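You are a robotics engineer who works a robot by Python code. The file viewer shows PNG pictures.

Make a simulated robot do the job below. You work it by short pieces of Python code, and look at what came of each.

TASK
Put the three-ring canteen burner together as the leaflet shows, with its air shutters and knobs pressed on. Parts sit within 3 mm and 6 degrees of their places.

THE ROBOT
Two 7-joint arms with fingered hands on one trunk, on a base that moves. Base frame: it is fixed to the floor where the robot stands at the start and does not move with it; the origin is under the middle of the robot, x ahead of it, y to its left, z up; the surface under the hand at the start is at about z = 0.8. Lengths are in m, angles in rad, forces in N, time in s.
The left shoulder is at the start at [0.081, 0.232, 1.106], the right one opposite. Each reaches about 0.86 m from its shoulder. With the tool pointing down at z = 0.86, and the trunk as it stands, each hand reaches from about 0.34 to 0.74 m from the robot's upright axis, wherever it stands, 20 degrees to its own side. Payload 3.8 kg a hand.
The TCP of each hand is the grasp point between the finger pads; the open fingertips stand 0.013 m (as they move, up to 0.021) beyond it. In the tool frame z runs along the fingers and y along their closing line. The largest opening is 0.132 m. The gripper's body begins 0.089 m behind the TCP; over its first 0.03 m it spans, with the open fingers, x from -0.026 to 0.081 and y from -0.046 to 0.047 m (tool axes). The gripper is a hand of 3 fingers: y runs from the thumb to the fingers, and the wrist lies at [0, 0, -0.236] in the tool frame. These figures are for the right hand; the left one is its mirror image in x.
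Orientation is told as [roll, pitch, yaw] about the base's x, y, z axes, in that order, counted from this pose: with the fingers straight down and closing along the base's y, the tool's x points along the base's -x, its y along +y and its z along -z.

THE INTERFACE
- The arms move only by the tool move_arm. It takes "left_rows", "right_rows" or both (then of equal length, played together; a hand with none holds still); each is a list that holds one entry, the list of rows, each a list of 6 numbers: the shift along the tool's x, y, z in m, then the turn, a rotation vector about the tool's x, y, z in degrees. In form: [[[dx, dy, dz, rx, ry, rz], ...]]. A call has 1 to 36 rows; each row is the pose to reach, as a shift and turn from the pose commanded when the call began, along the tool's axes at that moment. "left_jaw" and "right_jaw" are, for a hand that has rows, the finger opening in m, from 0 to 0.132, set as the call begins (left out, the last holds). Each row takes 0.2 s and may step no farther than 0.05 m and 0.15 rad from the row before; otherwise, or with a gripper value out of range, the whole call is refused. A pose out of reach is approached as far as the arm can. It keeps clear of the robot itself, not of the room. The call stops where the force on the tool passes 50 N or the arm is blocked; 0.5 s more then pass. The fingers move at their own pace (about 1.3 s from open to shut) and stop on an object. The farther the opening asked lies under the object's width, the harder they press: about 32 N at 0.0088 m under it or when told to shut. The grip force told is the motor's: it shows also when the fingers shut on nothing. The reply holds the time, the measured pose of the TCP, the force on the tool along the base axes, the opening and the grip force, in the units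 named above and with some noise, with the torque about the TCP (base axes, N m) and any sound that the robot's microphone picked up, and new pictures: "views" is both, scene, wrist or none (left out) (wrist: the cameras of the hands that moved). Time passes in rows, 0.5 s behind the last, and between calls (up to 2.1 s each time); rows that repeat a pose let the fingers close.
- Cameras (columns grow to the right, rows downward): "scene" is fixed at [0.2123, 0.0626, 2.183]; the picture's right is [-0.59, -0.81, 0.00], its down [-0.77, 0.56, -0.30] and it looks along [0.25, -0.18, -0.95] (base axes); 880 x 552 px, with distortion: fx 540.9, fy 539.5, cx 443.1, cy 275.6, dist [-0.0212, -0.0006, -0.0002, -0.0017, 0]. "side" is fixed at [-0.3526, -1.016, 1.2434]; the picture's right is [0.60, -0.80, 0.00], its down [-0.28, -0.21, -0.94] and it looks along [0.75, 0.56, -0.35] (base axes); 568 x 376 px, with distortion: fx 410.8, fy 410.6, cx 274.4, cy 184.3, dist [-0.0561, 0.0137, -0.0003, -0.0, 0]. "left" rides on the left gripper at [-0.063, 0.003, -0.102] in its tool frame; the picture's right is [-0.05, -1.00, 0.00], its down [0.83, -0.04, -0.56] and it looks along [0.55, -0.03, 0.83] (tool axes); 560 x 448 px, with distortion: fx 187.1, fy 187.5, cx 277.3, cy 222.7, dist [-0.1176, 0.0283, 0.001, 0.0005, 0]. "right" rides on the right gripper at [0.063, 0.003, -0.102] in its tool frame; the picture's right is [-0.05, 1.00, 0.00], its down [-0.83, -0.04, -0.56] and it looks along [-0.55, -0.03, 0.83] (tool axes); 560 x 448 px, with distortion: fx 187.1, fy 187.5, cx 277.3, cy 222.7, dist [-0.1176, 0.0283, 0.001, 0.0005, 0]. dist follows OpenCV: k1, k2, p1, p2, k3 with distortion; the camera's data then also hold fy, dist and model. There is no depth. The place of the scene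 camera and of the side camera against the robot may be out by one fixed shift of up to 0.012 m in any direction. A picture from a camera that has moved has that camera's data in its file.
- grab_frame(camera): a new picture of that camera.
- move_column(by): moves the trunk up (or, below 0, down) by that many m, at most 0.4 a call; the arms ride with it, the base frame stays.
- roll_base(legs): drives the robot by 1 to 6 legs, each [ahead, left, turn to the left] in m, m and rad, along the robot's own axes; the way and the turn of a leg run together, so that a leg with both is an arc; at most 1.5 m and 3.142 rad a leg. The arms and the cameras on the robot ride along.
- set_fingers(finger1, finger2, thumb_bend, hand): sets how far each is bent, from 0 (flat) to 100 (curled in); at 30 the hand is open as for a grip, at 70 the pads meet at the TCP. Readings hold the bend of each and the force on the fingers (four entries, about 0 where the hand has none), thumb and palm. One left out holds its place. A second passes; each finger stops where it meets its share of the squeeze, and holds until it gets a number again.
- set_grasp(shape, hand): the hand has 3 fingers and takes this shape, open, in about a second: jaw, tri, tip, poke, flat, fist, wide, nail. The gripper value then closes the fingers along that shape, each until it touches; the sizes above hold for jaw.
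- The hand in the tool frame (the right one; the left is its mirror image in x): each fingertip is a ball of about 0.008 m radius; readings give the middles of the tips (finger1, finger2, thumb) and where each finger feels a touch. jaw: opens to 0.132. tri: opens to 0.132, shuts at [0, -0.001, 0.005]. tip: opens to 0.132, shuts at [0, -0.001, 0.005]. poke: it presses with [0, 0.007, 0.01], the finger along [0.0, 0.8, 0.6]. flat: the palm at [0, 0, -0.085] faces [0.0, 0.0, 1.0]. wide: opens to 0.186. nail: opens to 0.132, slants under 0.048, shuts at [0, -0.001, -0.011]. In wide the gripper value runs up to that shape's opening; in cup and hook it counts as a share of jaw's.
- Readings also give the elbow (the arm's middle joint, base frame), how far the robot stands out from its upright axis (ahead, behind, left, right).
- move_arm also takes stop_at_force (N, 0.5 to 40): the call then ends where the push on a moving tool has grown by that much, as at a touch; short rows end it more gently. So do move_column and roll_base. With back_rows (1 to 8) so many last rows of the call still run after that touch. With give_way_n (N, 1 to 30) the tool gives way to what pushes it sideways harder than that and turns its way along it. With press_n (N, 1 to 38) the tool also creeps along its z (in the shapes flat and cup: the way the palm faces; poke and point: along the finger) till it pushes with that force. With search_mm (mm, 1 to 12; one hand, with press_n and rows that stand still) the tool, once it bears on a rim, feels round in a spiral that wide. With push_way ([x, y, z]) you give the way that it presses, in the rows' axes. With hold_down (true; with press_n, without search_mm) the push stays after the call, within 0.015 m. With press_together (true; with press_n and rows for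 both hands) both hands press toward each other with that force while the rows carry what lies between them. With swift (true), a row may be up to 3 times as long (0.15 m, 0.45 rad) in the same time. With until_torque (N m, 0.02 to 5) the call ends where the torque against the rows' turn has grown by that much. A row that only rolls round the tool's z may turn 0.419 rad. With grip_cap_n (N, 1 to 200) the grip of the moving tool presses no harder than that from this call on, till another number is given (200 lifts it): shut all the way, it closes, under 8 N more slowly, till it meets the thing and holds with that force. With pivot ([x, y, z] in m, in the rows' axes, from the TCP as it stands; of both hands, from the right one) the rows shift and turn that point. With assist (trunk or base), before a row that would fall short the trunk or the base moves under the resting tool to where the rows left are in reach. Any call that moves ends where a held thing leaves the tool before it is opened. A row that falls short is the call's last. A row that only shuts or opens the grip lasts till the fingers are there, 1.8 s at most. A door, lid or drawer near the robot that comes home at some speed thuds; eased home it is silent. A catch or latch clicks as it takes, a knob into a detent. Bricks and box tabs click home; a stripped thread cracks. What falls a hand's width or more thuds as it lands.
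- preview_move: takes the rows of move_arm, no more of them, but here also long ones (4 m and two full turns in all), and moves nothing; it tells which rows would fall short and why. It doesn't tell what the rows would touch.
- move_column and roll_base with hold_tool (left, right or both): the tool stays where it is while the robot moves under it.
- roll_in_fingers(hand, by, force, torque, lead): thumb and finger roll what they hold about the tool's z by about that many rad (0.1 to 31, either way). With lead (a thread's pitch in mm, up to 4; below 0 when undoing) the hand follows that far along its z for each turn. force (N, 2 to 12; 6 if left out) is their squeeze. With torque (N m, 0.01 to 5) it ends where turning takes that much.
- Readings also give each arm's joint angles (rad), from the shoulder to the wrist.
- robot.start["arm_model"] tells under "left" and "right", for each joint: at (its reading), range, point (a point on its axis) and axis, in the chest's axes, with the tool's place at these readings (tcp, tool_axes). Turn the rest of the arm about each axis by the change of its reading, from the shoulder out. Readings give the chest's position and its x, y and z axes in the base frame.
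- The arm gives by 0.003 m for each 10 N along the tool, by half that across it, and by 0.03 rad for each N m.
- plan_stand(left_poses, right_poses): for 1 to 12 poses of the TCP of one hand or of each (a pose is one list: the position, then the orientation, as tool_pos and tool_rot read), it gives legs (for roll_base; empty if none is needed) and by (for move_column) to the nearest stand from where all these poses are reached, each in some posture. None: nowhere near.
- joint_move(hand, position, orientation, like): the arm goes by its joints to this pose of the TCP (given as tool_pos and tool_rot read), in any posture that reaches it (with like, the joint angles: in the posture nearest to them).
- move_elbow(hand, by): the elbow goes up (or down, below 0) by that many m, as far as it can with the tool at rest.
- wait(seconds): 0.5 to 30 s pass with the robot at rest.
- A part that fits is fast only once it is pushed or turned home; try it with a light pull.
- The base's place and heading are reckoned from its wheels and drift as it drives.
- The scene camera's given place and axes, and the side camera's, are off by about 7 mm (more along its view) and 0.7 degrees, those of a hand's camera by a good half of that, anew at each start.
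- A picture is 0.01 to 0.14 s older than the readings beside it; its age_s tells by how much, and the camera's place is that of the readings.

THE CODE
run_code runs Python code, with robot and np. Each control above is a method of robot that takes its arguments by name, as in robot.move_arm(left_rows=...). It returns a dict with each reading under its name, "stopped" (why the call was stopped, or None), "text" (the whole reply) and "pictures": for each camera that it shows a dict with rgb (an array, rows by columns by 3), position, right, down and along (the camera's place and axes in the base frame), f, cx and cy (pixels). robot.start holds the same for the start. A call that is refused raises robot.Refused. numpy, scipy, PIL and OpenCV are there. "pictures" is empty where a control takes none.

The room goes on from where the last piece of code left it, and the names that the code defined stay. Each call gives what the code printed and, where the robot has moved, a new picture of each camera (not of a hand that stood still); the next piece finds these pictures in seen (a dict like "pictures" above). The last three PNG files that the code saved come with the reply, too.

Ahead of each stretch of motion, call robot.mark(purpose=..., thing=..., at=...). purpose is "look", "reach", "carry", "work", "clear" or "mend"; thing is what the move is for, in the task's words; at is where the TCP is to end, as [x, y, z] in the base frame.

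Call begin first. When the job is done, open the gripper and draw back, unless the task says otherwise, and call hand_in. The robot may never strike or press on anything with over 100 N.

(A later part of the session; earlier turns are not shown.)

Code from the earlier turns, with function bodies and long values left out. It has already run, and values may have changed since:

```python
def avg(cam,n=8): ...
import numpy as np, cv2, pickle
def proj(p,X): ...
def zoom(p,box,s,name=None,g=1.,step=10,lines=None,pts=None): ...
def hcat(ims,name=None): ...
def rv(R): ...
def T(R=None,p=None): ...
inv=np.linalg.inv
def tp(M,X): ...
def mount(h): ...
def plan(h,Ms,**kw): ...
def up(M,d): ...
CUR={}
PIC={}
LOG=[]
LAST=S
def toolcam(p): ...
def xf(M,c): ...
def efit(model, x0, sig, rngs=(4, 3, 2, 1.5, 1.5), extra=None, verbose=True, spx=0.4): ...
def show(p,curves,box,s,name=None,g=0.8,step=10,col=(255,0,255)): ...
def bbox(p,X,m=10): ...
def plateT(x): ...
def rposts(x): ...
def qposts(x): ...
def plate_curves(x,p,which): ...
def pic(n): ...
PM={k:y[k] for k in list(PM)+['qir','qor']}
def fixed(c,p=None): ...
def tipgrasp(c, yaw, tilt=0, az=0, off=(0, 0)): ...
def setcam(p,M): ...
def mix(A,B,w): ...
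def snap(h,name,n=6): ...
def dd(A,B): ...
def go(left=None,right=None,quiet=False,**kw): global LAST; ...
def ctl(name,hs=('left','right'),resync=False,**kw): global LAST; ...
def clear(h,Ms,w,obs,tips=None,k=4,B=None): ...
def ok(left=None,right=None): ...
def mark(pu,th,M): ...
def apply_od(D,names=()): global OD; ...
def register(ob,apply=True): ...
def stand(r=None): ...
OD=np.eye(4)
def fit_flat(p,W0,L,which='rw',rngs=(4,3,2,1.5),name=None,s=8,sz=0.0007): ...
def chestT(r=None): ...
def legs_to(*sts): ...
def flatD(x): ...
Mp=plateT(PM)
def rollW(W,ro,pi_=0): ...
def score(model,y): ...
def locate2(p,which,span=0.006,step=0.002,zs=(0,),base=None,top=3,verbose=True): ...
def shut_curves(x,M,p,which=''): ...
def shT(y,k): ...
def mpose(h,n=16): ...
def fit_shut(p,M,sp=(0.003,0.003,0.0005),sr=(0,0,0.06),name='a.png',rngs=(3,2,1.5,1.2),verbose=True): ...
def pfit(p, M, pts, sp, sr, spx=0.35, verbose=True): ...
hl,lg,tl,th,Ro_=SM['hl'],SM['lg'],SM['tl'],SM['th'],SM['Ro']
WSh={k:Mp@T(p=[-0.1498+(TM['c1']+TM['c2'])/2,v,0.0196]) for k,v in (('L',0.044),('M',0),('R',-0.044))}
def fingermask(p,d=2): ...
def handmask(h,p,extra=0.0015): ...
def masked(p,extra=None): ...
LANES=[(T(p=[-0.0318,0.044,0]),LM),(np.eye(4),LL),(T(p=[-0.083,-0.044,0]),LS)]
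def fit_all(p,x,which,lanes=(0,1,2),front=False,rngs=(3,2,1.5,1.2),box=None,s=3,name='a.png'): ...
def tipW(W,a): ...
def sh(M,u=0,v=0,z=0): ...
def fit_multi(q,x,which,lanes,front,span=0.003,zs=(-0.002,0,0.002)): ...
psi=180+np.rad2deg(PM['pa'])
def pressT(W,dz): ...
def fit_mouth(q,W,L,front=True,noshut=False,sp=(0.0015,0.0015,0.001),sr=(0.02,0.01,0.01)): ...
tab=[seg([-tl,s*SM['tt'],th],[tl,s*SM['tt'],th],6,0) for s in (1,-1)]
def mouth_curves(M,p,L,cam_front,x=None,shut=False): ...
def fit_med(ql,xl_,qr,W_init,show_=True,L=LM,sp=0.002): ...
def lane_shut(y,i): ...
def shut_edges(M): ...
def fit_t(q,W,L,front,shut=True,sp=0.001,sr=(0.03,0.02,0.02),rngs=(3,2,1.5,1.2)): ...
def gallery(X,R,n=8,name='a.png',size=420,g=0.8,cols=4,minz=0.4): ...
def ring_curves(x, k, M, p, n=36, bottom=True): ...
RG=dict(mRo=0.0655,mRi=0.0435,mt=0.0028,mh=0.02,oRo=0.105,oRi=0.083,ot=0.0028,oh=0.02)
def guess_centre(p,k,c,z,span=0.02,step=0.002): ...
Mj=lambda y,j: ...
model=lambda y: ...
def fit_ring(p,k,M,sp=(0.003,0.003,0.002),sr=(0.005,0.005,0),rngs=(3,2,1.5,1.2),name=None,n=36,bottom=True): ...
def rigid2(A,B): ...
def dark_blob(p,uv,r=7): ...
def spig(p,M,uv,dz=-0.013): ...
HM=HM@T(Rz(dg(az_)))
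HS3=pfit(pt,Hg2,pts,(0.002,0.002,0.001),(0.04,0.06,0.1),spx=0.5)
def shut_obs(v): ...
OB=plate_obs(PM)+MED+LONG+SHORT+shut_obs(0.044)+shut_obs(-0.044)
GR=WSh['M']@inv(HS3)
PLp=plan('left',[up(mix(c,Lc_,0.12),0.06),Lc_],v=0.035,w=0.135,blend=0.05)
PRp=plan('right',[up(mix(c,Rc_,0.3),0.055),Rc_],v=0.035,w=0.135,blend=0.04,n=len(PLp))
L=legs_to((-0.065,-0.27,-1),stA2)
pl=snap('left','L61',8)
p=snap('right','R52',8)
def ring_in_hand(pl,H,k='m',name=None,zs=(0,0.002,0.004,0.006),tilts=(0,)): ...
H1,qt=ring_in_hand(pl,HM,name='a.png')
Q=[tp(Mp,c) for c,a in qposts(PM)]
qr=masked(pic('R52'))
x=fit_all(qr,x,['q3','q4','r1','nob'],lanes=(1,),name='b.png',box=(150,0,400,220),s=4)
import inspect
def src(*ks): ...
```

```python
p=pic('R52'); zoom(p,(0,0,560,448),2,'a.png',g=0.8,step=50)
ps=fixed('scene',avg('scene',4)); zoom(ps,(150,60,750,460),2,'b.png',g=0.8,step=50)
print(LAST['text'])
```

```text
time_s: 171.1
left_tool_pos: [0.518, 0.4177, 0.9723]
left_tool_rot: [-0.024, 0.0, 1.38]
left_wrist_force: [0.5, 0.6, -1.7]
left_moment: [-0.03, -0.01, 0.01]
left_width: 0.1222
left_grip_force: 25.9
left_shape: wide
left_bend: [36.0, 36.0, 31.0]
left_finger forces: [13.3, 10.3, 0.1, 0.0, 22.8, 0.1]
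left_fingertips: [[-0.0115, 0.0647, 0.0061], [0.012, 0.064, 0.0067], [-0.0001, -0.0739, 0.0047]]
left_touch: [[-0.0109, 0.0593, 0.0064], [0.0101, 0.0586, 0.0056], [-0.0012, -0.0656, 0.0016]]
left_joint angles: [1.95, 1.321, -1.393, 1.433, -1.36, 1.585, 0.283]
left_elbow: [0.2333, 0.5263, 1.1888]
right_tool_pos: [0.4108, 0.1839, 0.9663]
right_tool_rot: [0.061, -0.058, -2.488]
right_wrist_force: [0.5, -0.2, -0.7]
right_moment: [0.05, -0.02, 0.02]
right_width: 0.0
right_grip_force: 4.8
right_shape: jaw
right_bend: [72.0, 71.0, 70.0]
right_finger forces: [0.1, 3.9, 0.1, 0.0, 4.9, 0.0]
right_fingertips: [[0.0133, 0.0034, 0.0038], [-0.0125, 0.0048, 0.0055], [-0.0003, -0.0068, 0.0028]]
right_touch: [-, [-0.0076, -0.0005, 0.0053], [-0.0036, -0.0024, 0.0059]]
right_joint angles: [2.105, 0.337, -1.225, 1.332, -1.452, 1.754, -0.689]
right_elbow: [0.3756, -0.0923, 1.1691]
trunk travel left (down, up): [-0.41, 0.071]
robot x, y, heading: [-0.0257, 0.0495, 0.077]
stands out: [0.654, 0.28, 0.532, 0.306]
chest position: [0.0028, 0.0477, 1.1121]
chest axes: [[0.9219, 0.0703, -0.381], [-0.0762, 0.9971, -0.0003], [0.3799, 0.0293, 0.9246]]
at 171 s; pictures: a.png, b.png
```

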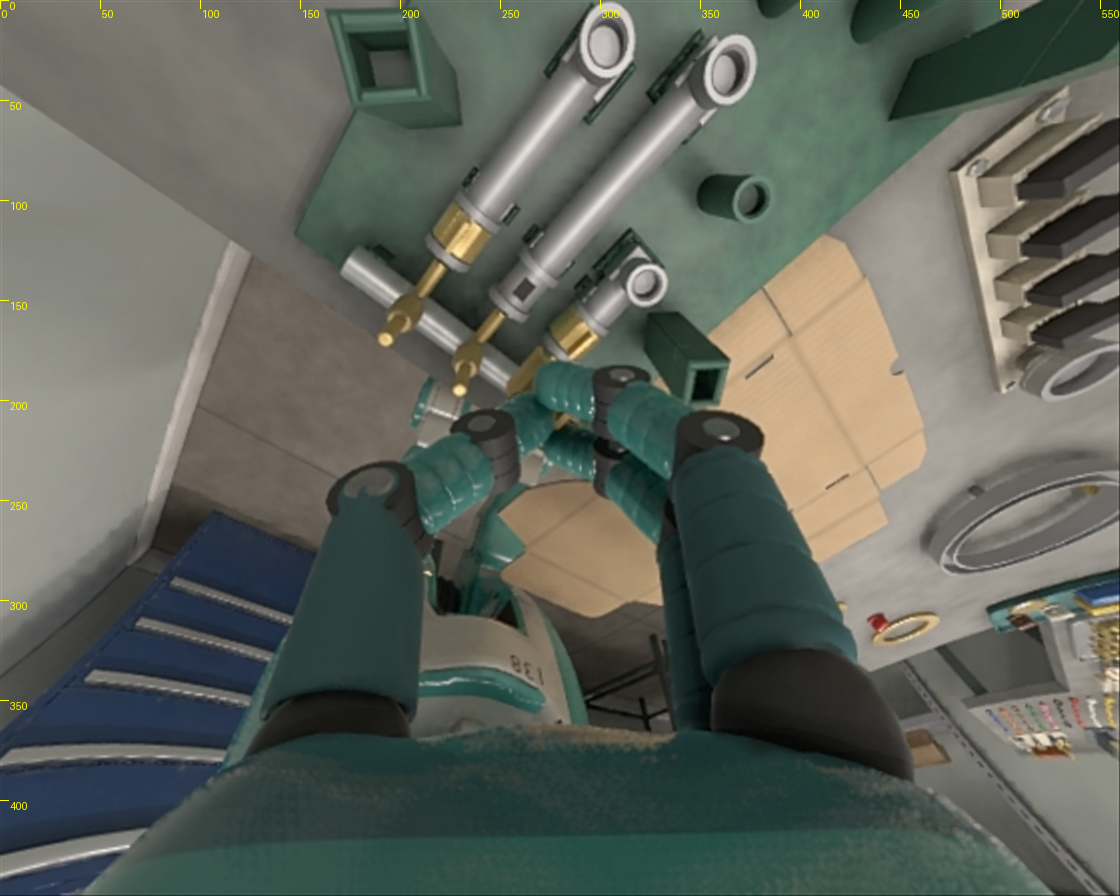

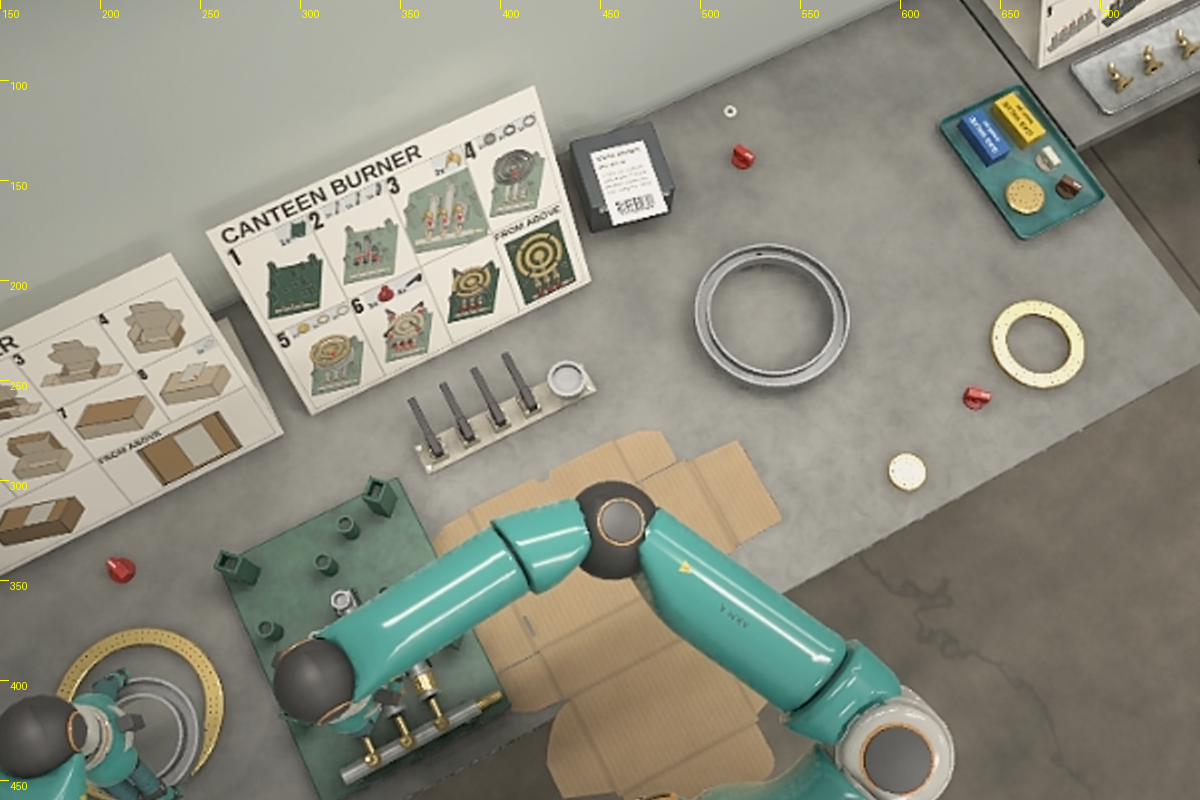

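```python
pr=snap('right','R53',8); pl=snap('left','L62',8)
W=CUR['right']@HS3
a=show(pr,shut_edges(W),(235,160,315,230),9,None)
b=zoom(pr,(235,160,315,230),9,None,g=0.8)
hcat([a,b],'a.png')
zoom(pl,(0,0,560,448),2,'b.png',g=0.8,step=50)
print(dd(W,WSh['M']))
GR=WSh['M']@inv(HS3); print(dd(GR,CUR['right']))
```

```text
[ -8.1  -15.4  105.1    0.02  -0.01   0.26]
[   8.12   15.4  -105.1    -0.02    0.01   -0.26]
at 171 s; pictures: a.png, b.png
```

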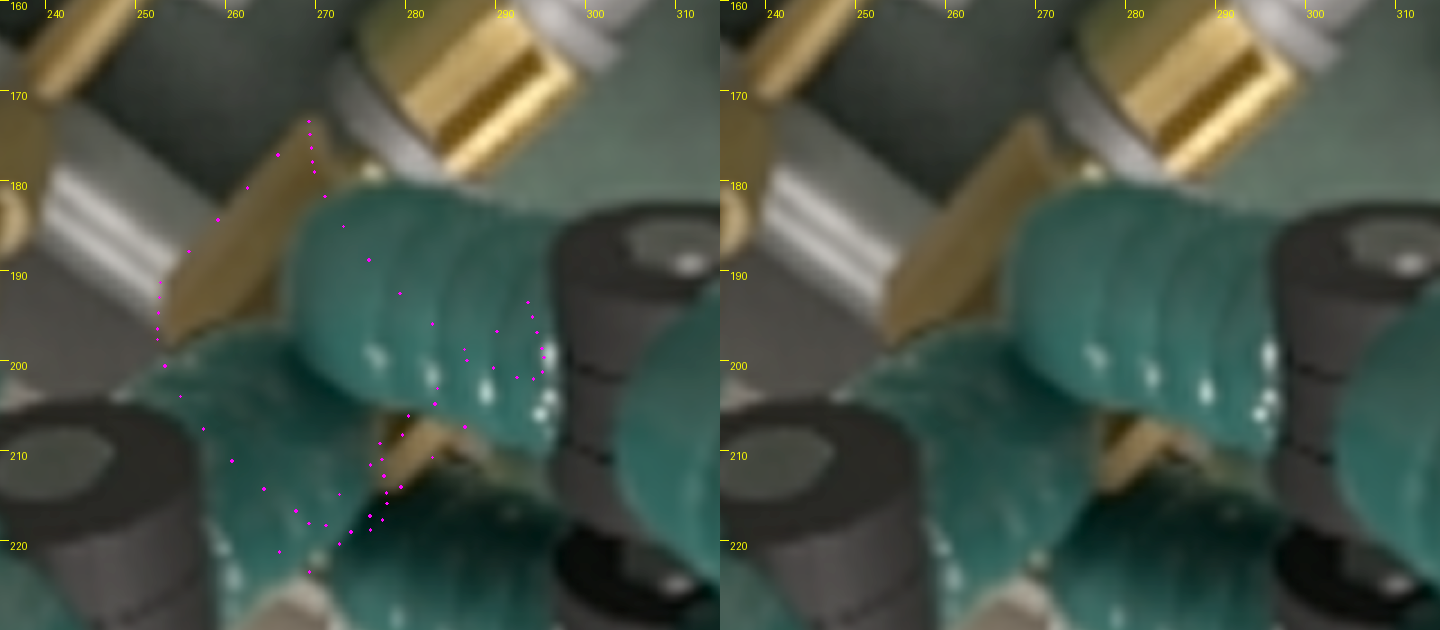

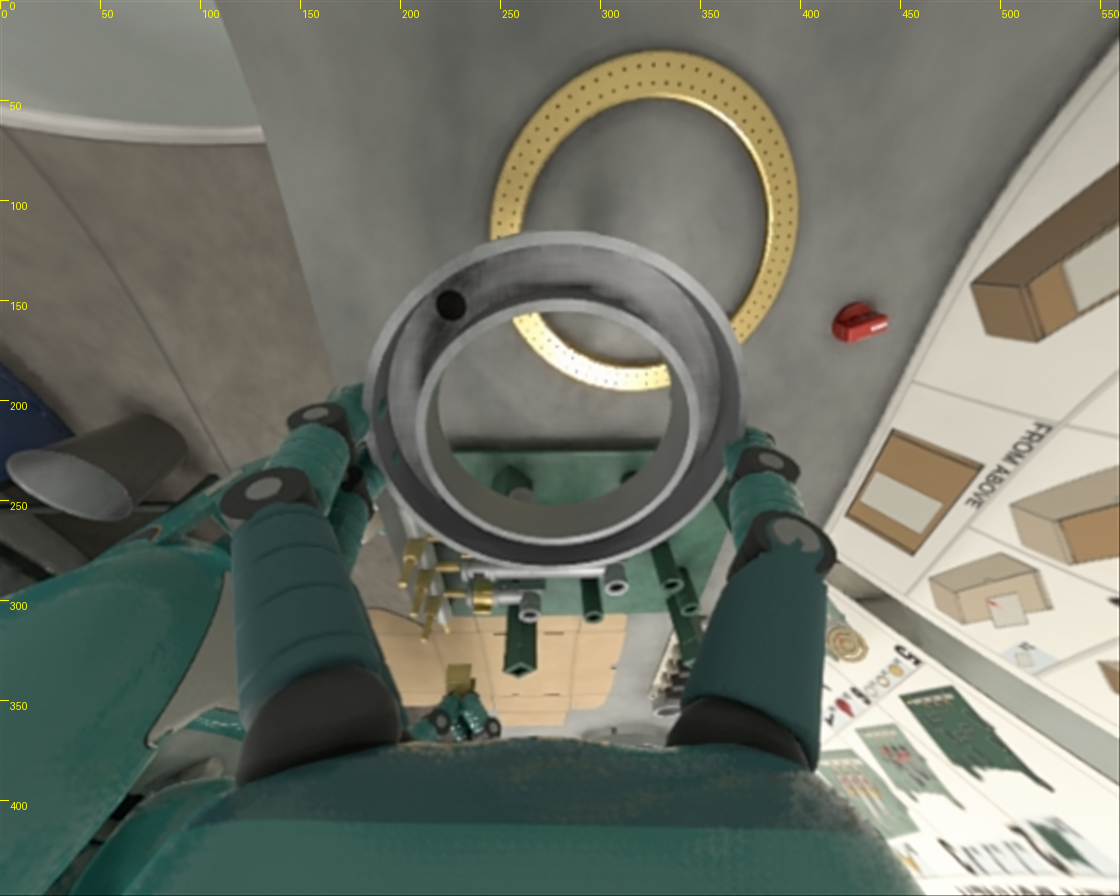

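```python
G=up(GR,0.025)
pth=plan('right',[up(GR,0.07),G],v=0.035)
print(clear('right',pth,0.0,OB,tips=LAST['right_fingertips']))
ok(right=pth)
mark('carry','air shutter',GR)
r=go(right=pth)
pr=snap('right','R54',8); pl=snap('left','L63',8)
W=CUR['right']@HS3
a=show(pr,shut_edges(W),(215,110,335,230),6,None)
b=zoom(pl,(190,265,290,365),7,None,g=0.8)
hcat([a,b],'a.png')
```

```text
[('longcol', 27.3), ('stem', 27.5), ('longtube', 28.7), ('tab', 32.9)]
every row is in reach
t=172.4 stopped: None
  right pos [0.4198, 0.2006, 0.8857] rot [0.06, -0.059, -2.489] F [-0.5, -0.6, -0.4] M [0.0, -0.01, -0.02] w 0.0 g 4.7
     q [2.002, 0.255, -1.312, 1.258, -1.55, 1.641, -0.723] elbow [0.3749, -0.0742, 1.1259] ff [0.1, 3.4, 0.1, 0.0, 4.0, 0.1]
  > right joints allow a turn about the tool's z of: [3.665, -2.269]
     meas [0.4041 0.2042 0.8869] minus goal [ 0.94  0.45  0.54 -0.1   0.14  0.22]
at 172 s; pictures: scene, right, side, a.png
```

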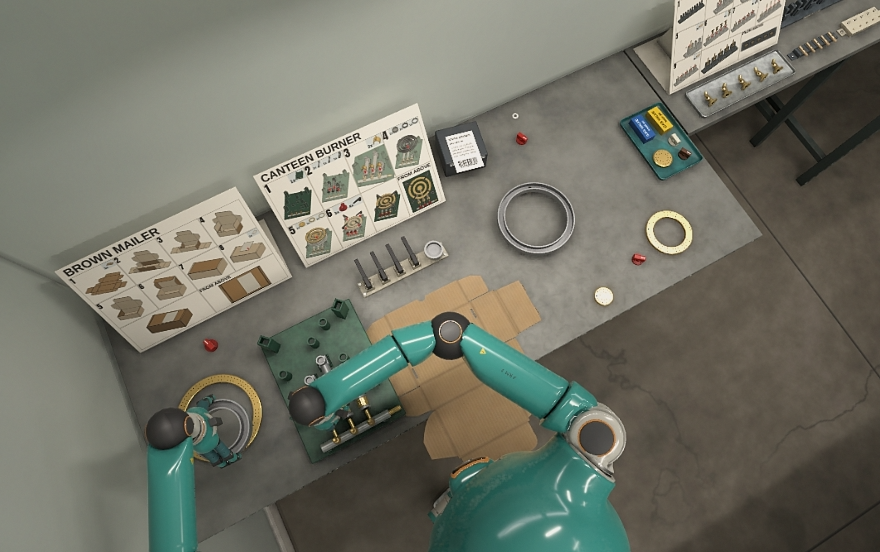

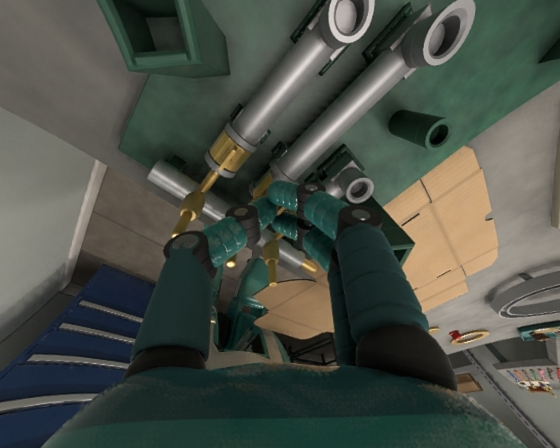

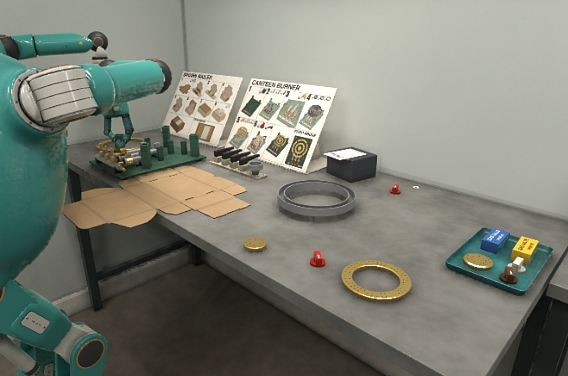

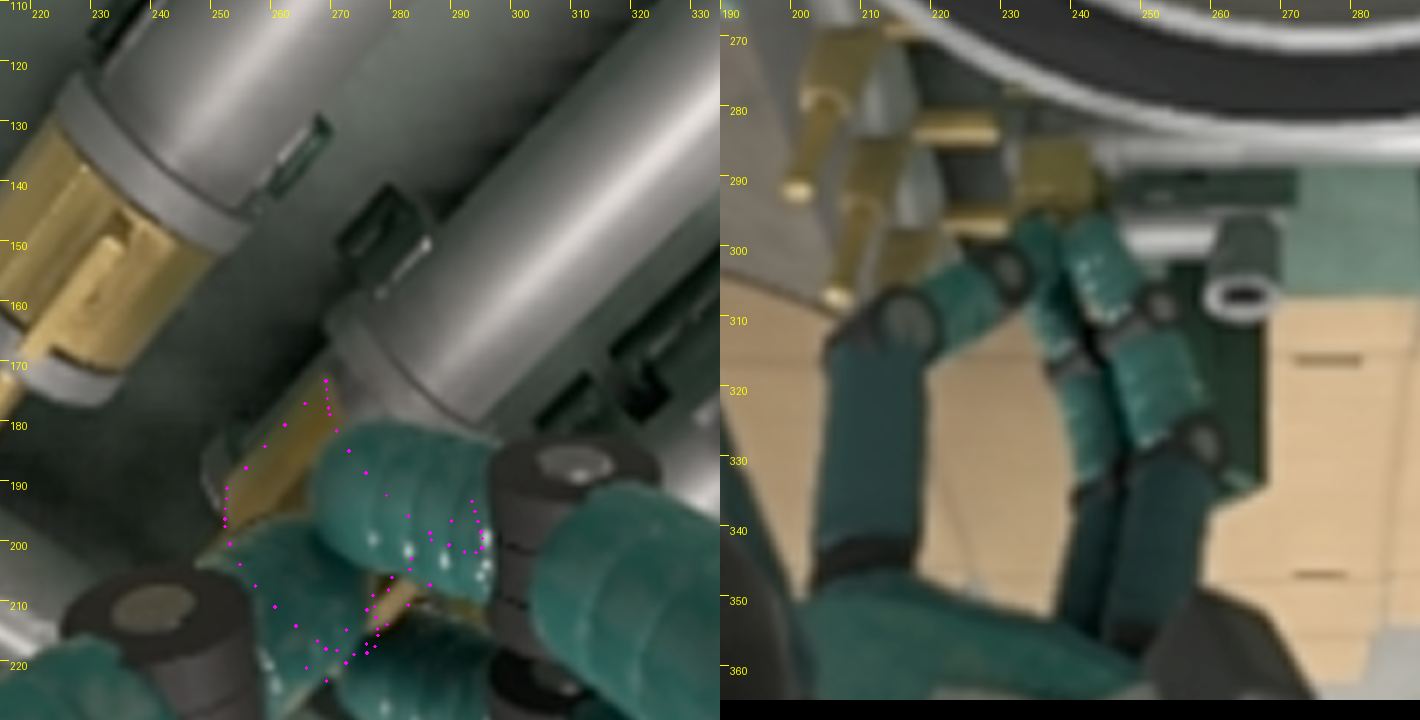

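```python
W=CUR['right']@HS3
uv=proj(pr,np.vstack([c[0] for c in shut_edges(W)])); hull=cv2.convexHull(np.float32(uv))[:,0]; cc=hull.mean(0); hull=cc+(hull-cc)*1.08
q=masked(pr,[hull])
x=locate2(q,['q4','r1','nob'],span=0.002,step=0.002)
x0=dict(x); x0.setdefault('prx',0); x0.setdefault('pry',0); sig=dict(px=0.003,py=0.003,pz=0.002,pa=0.01,prx=0.004,pry=0.004)
for i in (0,1,2): x0['du%d'%i]=0.; x0['dv%d'%i]=0.; sig['du%d'%i]=0.0004; sig['dv%d'%i]=0.0004
def model(y):
    o=plate_curves(y,q,['q4','r1','nob'])
    for i in (0,1):
        o+=mouth_curves(plateT(y)@T(p=[y['du%d'%i],y['dv%d'%i],0.0005])@LANES[i][0],q,LANES[i][1],False,shut=True)
    return o
y=efit(model,x0,sig,rngs=(3,2,1.5,1.2)); cs=[c for _,_,c,_ in model(y)]
show(q,cs,(90,0,490,220),3.5,'a.png')
Wg=lane_shut(y,1); print(dd(Wg,WSh['M']), dd(W,Wg)); print((inv(Wg)@W)[:3,3]*1e3)
Wt=plateT(y)@T(p=[y['du1'],y['dv1'],0.0005])@LANES[1][0]
Wt2,cs2=fit_t(q,Wt,LANES[1][1],False,True)
Wg2=Wt2@T(p=[-LANES[1][1]+0.0164,0,0.0196]); print((inv(Wg2)@W)[:3,3]*1e3, dd(W,Wg2))
show(q,cs+shut_edges(W),(215,110,335,230),8,'b.png')
```

```text
[(np.float64(42.7), array([-0.21, -0.96,  0.14,  0.15, -0.06, -0.02])), (np.float64(42.5), array([-0.22, -0.98,  0.11,  0.14, -0.06, -0.02])), (np.float64(18.2), array([-1.71,  1.74,  0.41,  0.01, -0.06,  0.19]))]
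px=0.5324(0.0001) py=0.1790(0.0001) pz=0.8171(0.0002) pa=-0.1540(0.0010) prx=0.0081(0.0021) pry=-0.0080(0.0021) du0=0.0005(0.0001) dv0=0.0002(0.0001) du1=0.0001(0.0002) dv1=0.0002(0.0001) du2=0.0000(0.0004) dv2=0.0000(0.0004)
  n 161 median px 0.22 in 0.7px 0.91
[ 0.17 -0.44  0.28  0.47 -0.46 -0.22] [-0.17  0.44 24.72 -0.47  0.46  0.22]
[-0.0688  0.6377 24.7173]
t0=0.0001(0.0002) t1=0.0001(0.0004) t2=0.0004(0.0004) t3=0.0018(0.0095) t4=-0.0051(0.0072) t5=-0.0035(0.0038)
  n 57 median px 0.16 in 0.7px 0.98
[ 0.0808  0.1856 24.9935] [-0.22 -0.06 24.99 -0.52  0.76  0.42]
at 172 s; pictures: a.png, b.png
```

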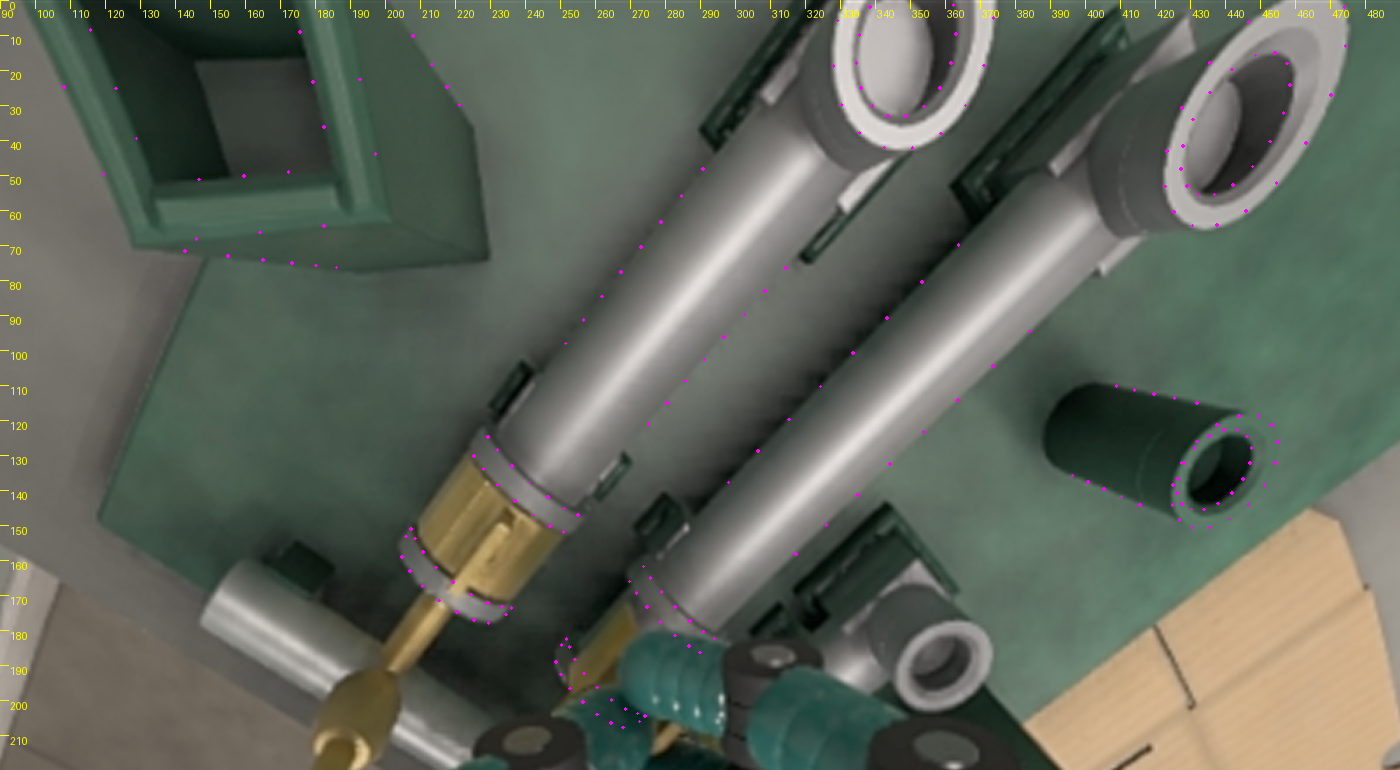

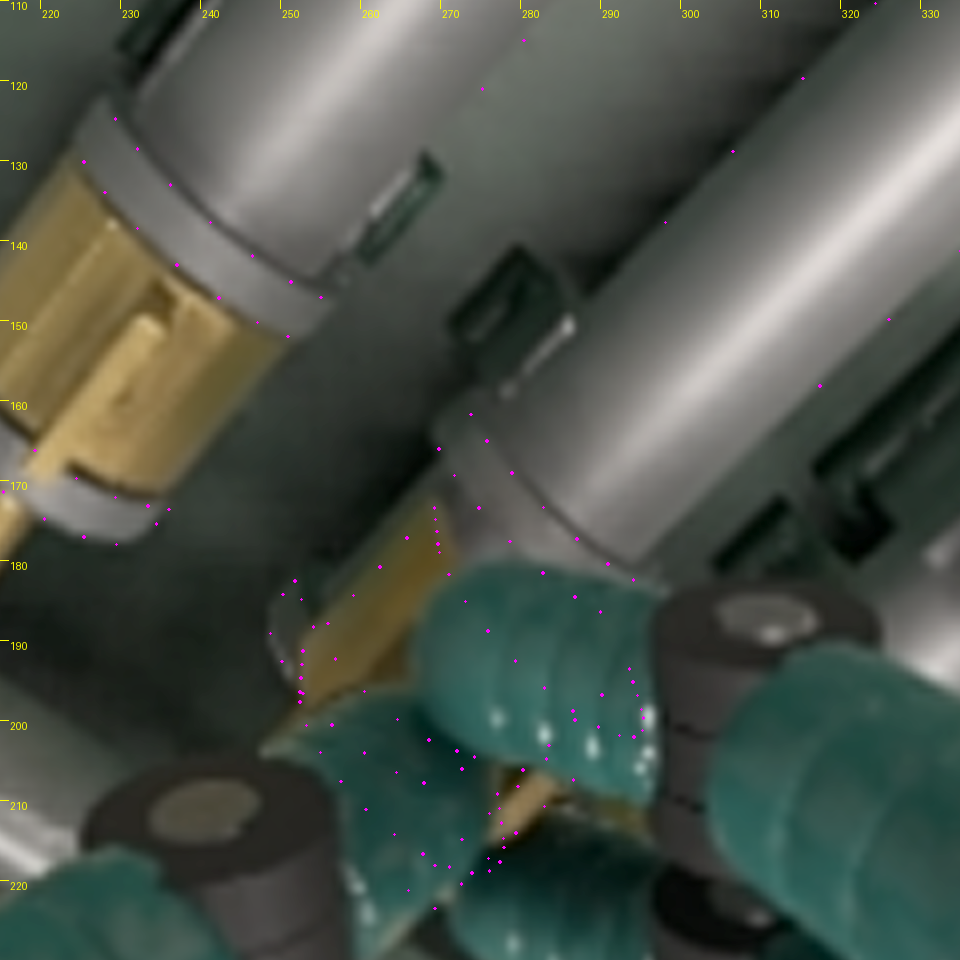

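```python
G0=CUR['right'].copy()
pth=[sh(G0,0,-0.0003,-d) for d in (0.004,0.009,0.013,0.016,0.0185,0.0205)]
r=go(right=pth,stop_at_force=3)
pr=snap('right','R55',8); pl=snap('left','L64',8)
W=CUR['right']@HS3
a=show(pr,shut_edges(W),(225,130,315,230),7,None)
b=zoom(pl,(200,255,290,335),8,None,g=0.8)
hcat([a,b],'a.png'); print(r['right_fingertips'],r['right_touch'])
```

```text
t=174.1 stopped: None
  right pos [0.419, 0.1984, 0.8658] rot [0.06, -0.058, -2.488] F [0.1, -0.4, -0.2] M [-0.01, 0.02, 0.02] w 0.0 g 5.3
     q [1.972, 0.248, -1.335, 1.262, -1.574, 1.611, -0.721] elbow [0.3694, -0.0735, 1.1146] ff [0.0, 3.6, 0.1, 0.0, 4.3, 0.0]
  > right joints allow a turn about the tool's z of: [3.665, -2.269]
     meas [0.4042 0.2029 0.8653] minus goal [ 1.08 -0.62 -0.55 -0.07 -0.01  0.27] 
[[0.0133, 0.0034, 0.0038], [-0.0121, 0.0047, 0.0058], [-0.0001, -0.0066, 0.0048]] [None, [-0.0069, 0.0005, 0.0056], [-0.0051, -0.0019, 0.0049]]
at 174 s; pictures: scene, right, side, a.png
```

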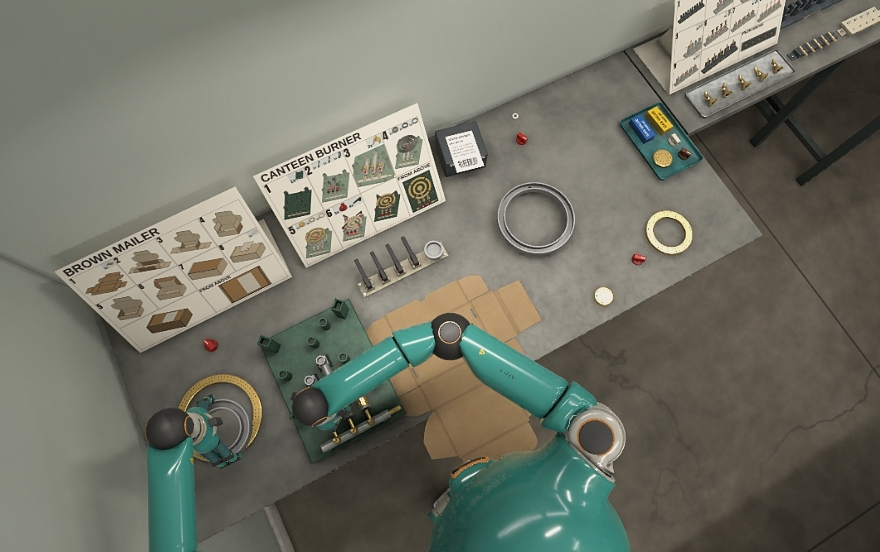

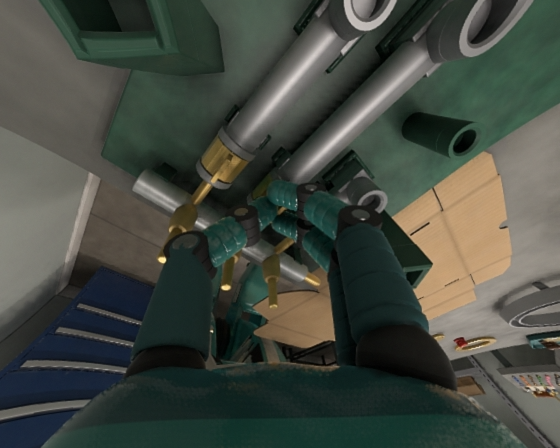

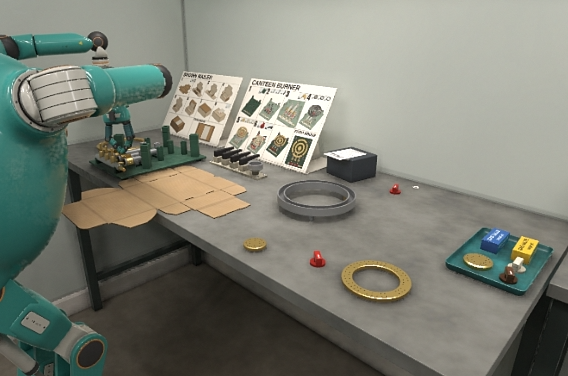

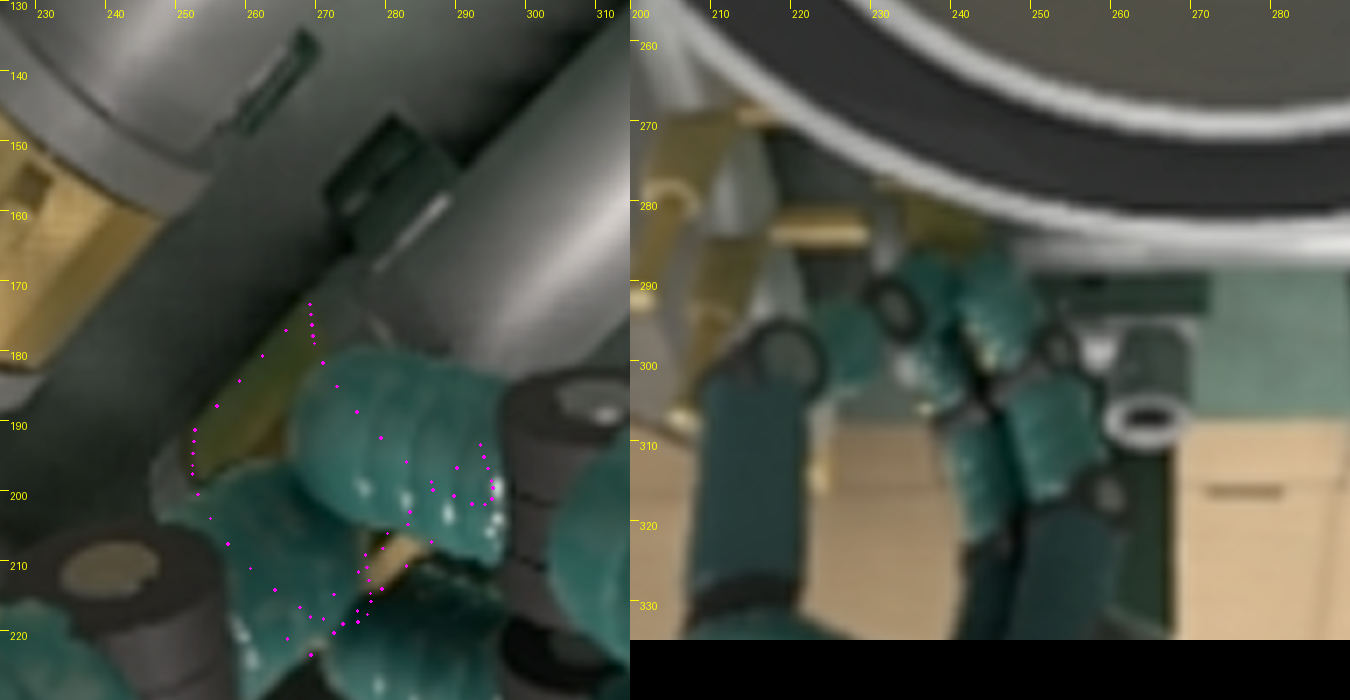

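```python
G0=CUR['right'].copy()
mark('reach','air shutter',tipgrasp(WSh['M'][:3,3]+[0,0,0.027],171.4))
r=go(right=[sh(G0,0,0,-0.0005)],right_jaw=0.018)
pr=snap('right','R56',8); pl=snap('left','L65',8)
W=G0@HS3
a=show(pr,shut_edges(W),(225,140,325,240),7,None)
b=zoom(pl,(200,255,290,335),8,None,g=0.8)
hcat([a,b],'a.png'); print(r['right_fingertips'],r['right_touch'])
```

```text
t=175.3 stopped: None
  right pos [0.4191, 0.198, 0.865] rot [0.06, -0.058, -2.488] F [0.4, 0.4, 0.3] M [0.0, 0.0, 0.0] w 0.0176 g 0.2
     q [1.97, 0.251, -1.335, 1.269, -1.574, 1.611, -0.719] elbow [0.3709, -0.0775, 1.1164] ff [0.1, 0.0, 0.1, 0.1, 0.0, 0.1]
  > right joints allow a turn about the tool's z of: [3.665, -2.269]
     meas [0.4035 0.2025 0.8656] minus goal [ 0.37 -1.    0.27 -0.02 -0.05  0.22] 
Traceback (most recent call last):
  File "code167", line 8, in <module>
    hcat([a,b],'a.png'); print(r['right_fingertips'],r['right_touch'])
                                                     ~^^^^^^^^^^^^^^^
KeyError: 'right_touch'
at 175 s; pictures: scene, right, side, a.png
```

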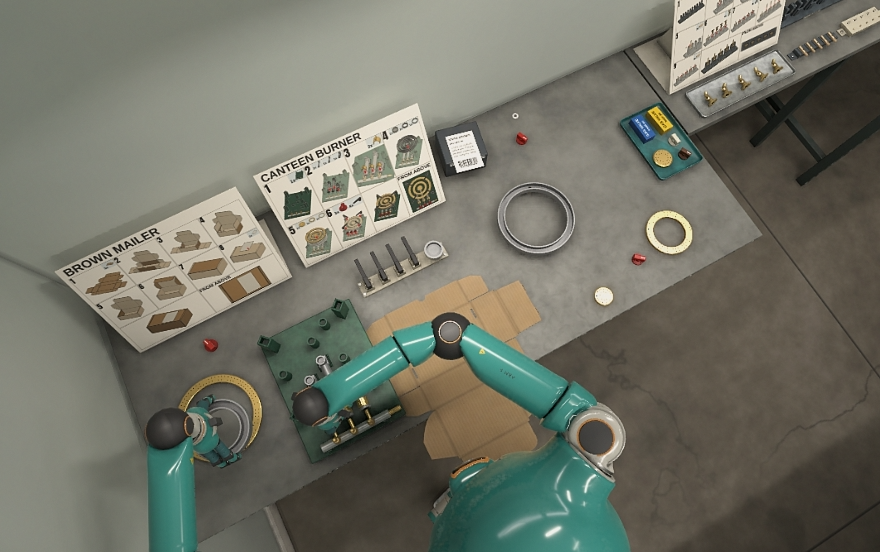

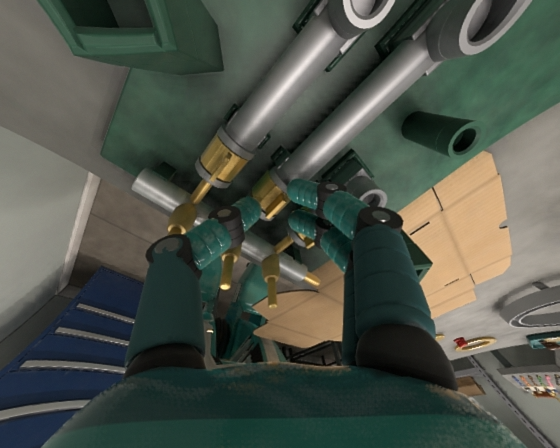

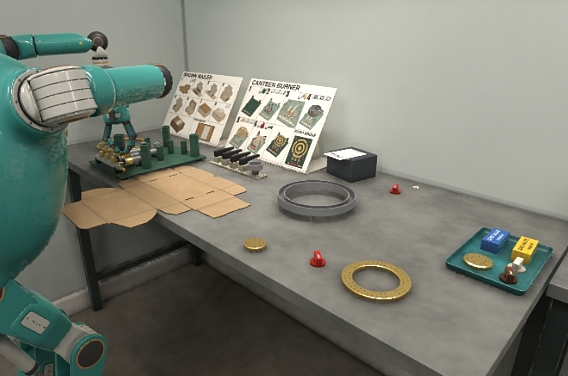

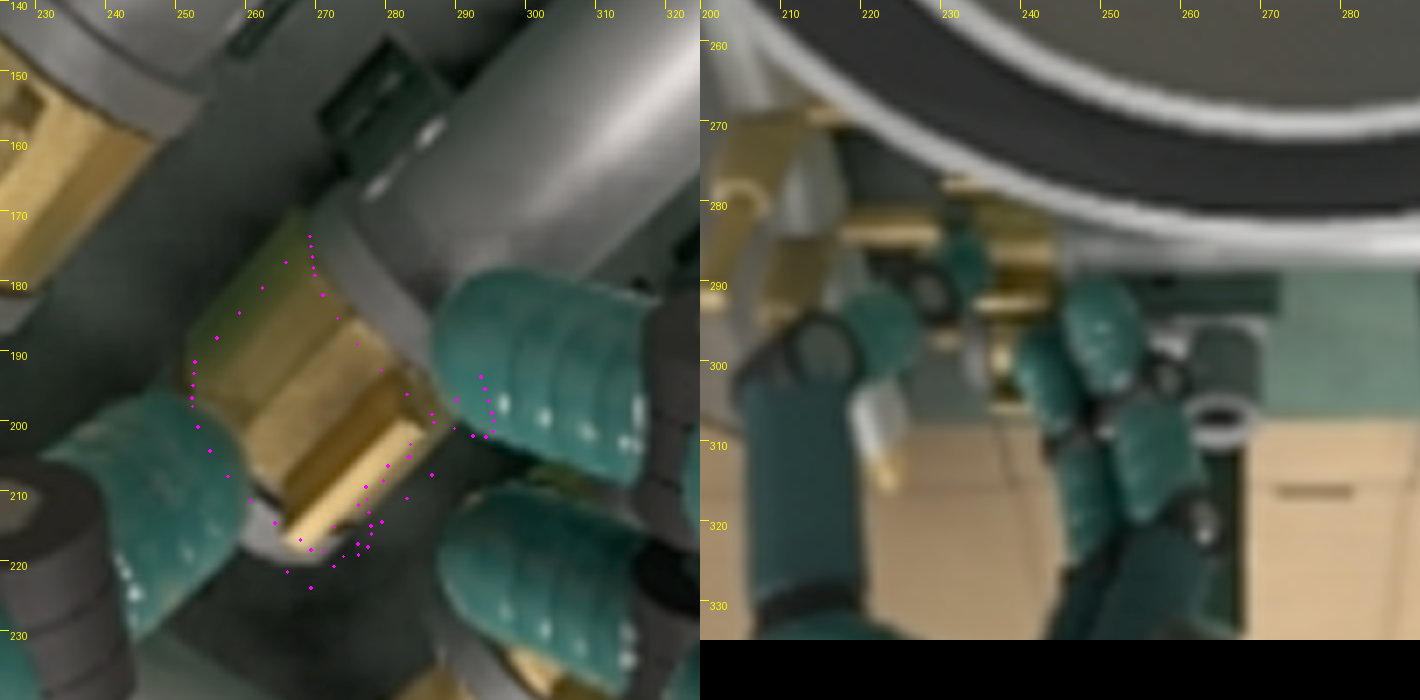

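```python
q=masked(pr)
Wt3,cs=fit_t(q,Wt2,LANES[1][1],False,True)
Wg3=Wt3@T(p=[-LANES[1][1]+0.0164,0,0.0196])
Ws=fit_shut(q,up(Wg3,0.002),sp=(0.001,0.001,0.002),sr=(0.1,0.03,0.03),name=None)
print(dd(Wg3,WSh['M']),(inv(Wg3)@Ws)[:3,3]*1e3,np.rad2deg(rv((inv(Wg3)@Ws)[:3,:3])))
a=show(q,shut_edges(Ws)+cs,(235,150,315,235),9,None)
b=show(q,shut_edges(Wg3),(235,150,315,235),9,None); hcat([a,b],'a.png')
print(r['right_fingertips'])
for e in LOG[-40:]:
    pass
import linecache
ks=[k for k in linecache.cache if k.startswith('code')]
hit=[k for k in ks if '0.0232' in ''.join(linecache.cache[k][2]) or '3.7' in ''.join(linecache.cache[k][2])]
print(hit)
```

```text
t0=0.0003(0.0002) t1=0.0013(0.0005) t2=-0.0004(0.0005) t3=0.0007(0.0112) t4=0.0035(0.0086) t5=-0.0009(0.0057)
  n 48 median px 0.23 in 0.7px 0.85
t0=0.0005(0.0006) t1=0.0003(0.0004) t2=-0.0012(0.0013) t3=0.0050(0.0148) t4=0.0124(0.0191) t5=0.0167(0.0172)
  n 33 median px 0.16 in 0.7px 0.94
[ 0.8   1.35  0.06  0.59 -0.57 -0.47] [0.4853 0.3514 0.8332] [0.2879 0.7087 0.9553]
[[0.0112, 0.0158, 0.005], [-0.0122, 0.0163, 0.0066], [0.0005, -0.0162, 0.004]]
['code19', 'code135', 'code137', 'code168']
at 175 s; pictures: a.png
```

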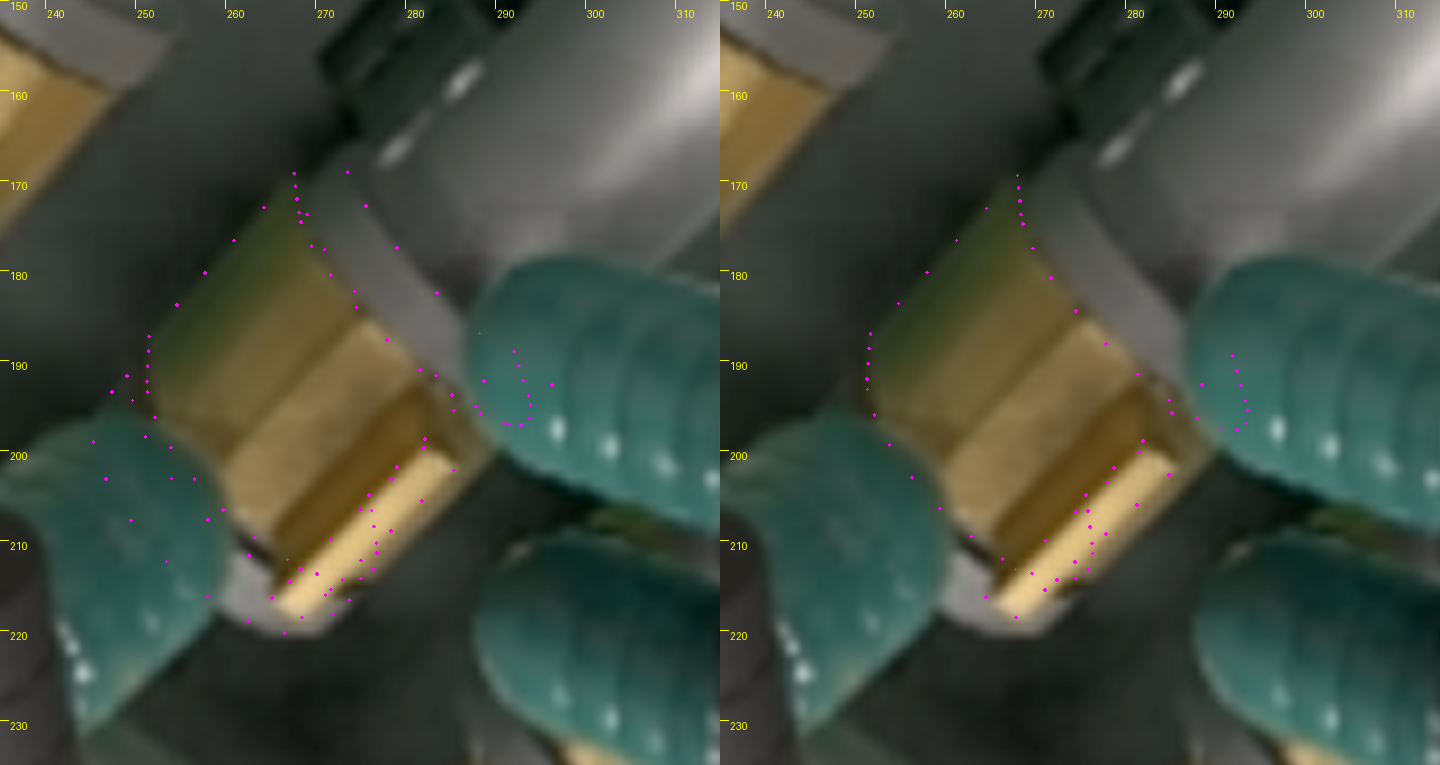

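```python
Ws=mix(Ws,Wg3,0.5); Ws[:3,:3]=Mp[:3,:3]
A=tipgrasp(tp(Ws,[0.0004,0.0,0.0232]),psi+0.7,0,0); print(dd(A,CUR['right']))
P=plan('right',[up(mix(CUR['right'],A,0.4),0.002),A],v=0.005,w=0.14,blend=0.002,n=7)
print(clear('right',P,0.016,OB+shut_obs(0) if False else OB))
ok(right=P)
mark('reach','air shutter',A)
r=go(right=P,right_jaw=0.014)
p=snap('right','R57',10); qr=masked(p)
Wt,cs=fit_t(qr,Wt3,LANES[1][1],False,sp=0.002,rngs=(4,3,2,1.5)); Ws=Wt@T(p=[-LANES[1][1]+0.0164,0,0.0196]); print('tab top in tool',tp(inv(CUR['right'])@Ws,[0,0,th])*1e3, dd(Ws,WSh['M']))
show(p,cs+[xf(Ws,c) for c in tab],(240,130,315,240),8,'a.png',g=0.7,step=5)
```

```text
[ -1.2   -2.07  -1.17   4.3   -2.39 -44.82]
[('longcol', 4.8), ('longtube', 6.0), ('tab', 10.2), ('shut', 11.8)]
every row is in reach
t=177.2 stopped: None
  right pos [0.4187, 0.1977, 0.8623] rot [0.002, 0.002, 3.006] F [0.4, 0.0, 1.2] M [-0.01, 0.01, 0.02] w 0.014 g 0.1
     q [1.937, 0.312, -1.316, 1.367, -1.602, 1.546, 0.105] elbow [0.3784, -0.0992, 1.1091] ff [0.1, 0.1, 0.1, 0.1, 0.0, 0.1]
  > right joints allow a turn about the tool's z of: [2.967, -2.967]
     meas [0.4029 0.201  0.8627] minus goal [ 1.   -0.44 -1.51 -0.21 -0.11 -0.27] 
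t0=-0.0009(0.0006) t1=-0.0005(0.0007) t2=-0.0006(0.0014) t3=0.0020(0.0288) t4=0.0031(0.0115) t5=0.0063(0.0053)
  n 25 median px 0.24 in 0.7px 0.88
tab top in tool [-1.6016  1.8057  5.5859] [-0.22  0.15 -0.17  0.73 -0.41 -0.11]
at 177 s; pictures: scene, right, side, a.png
```

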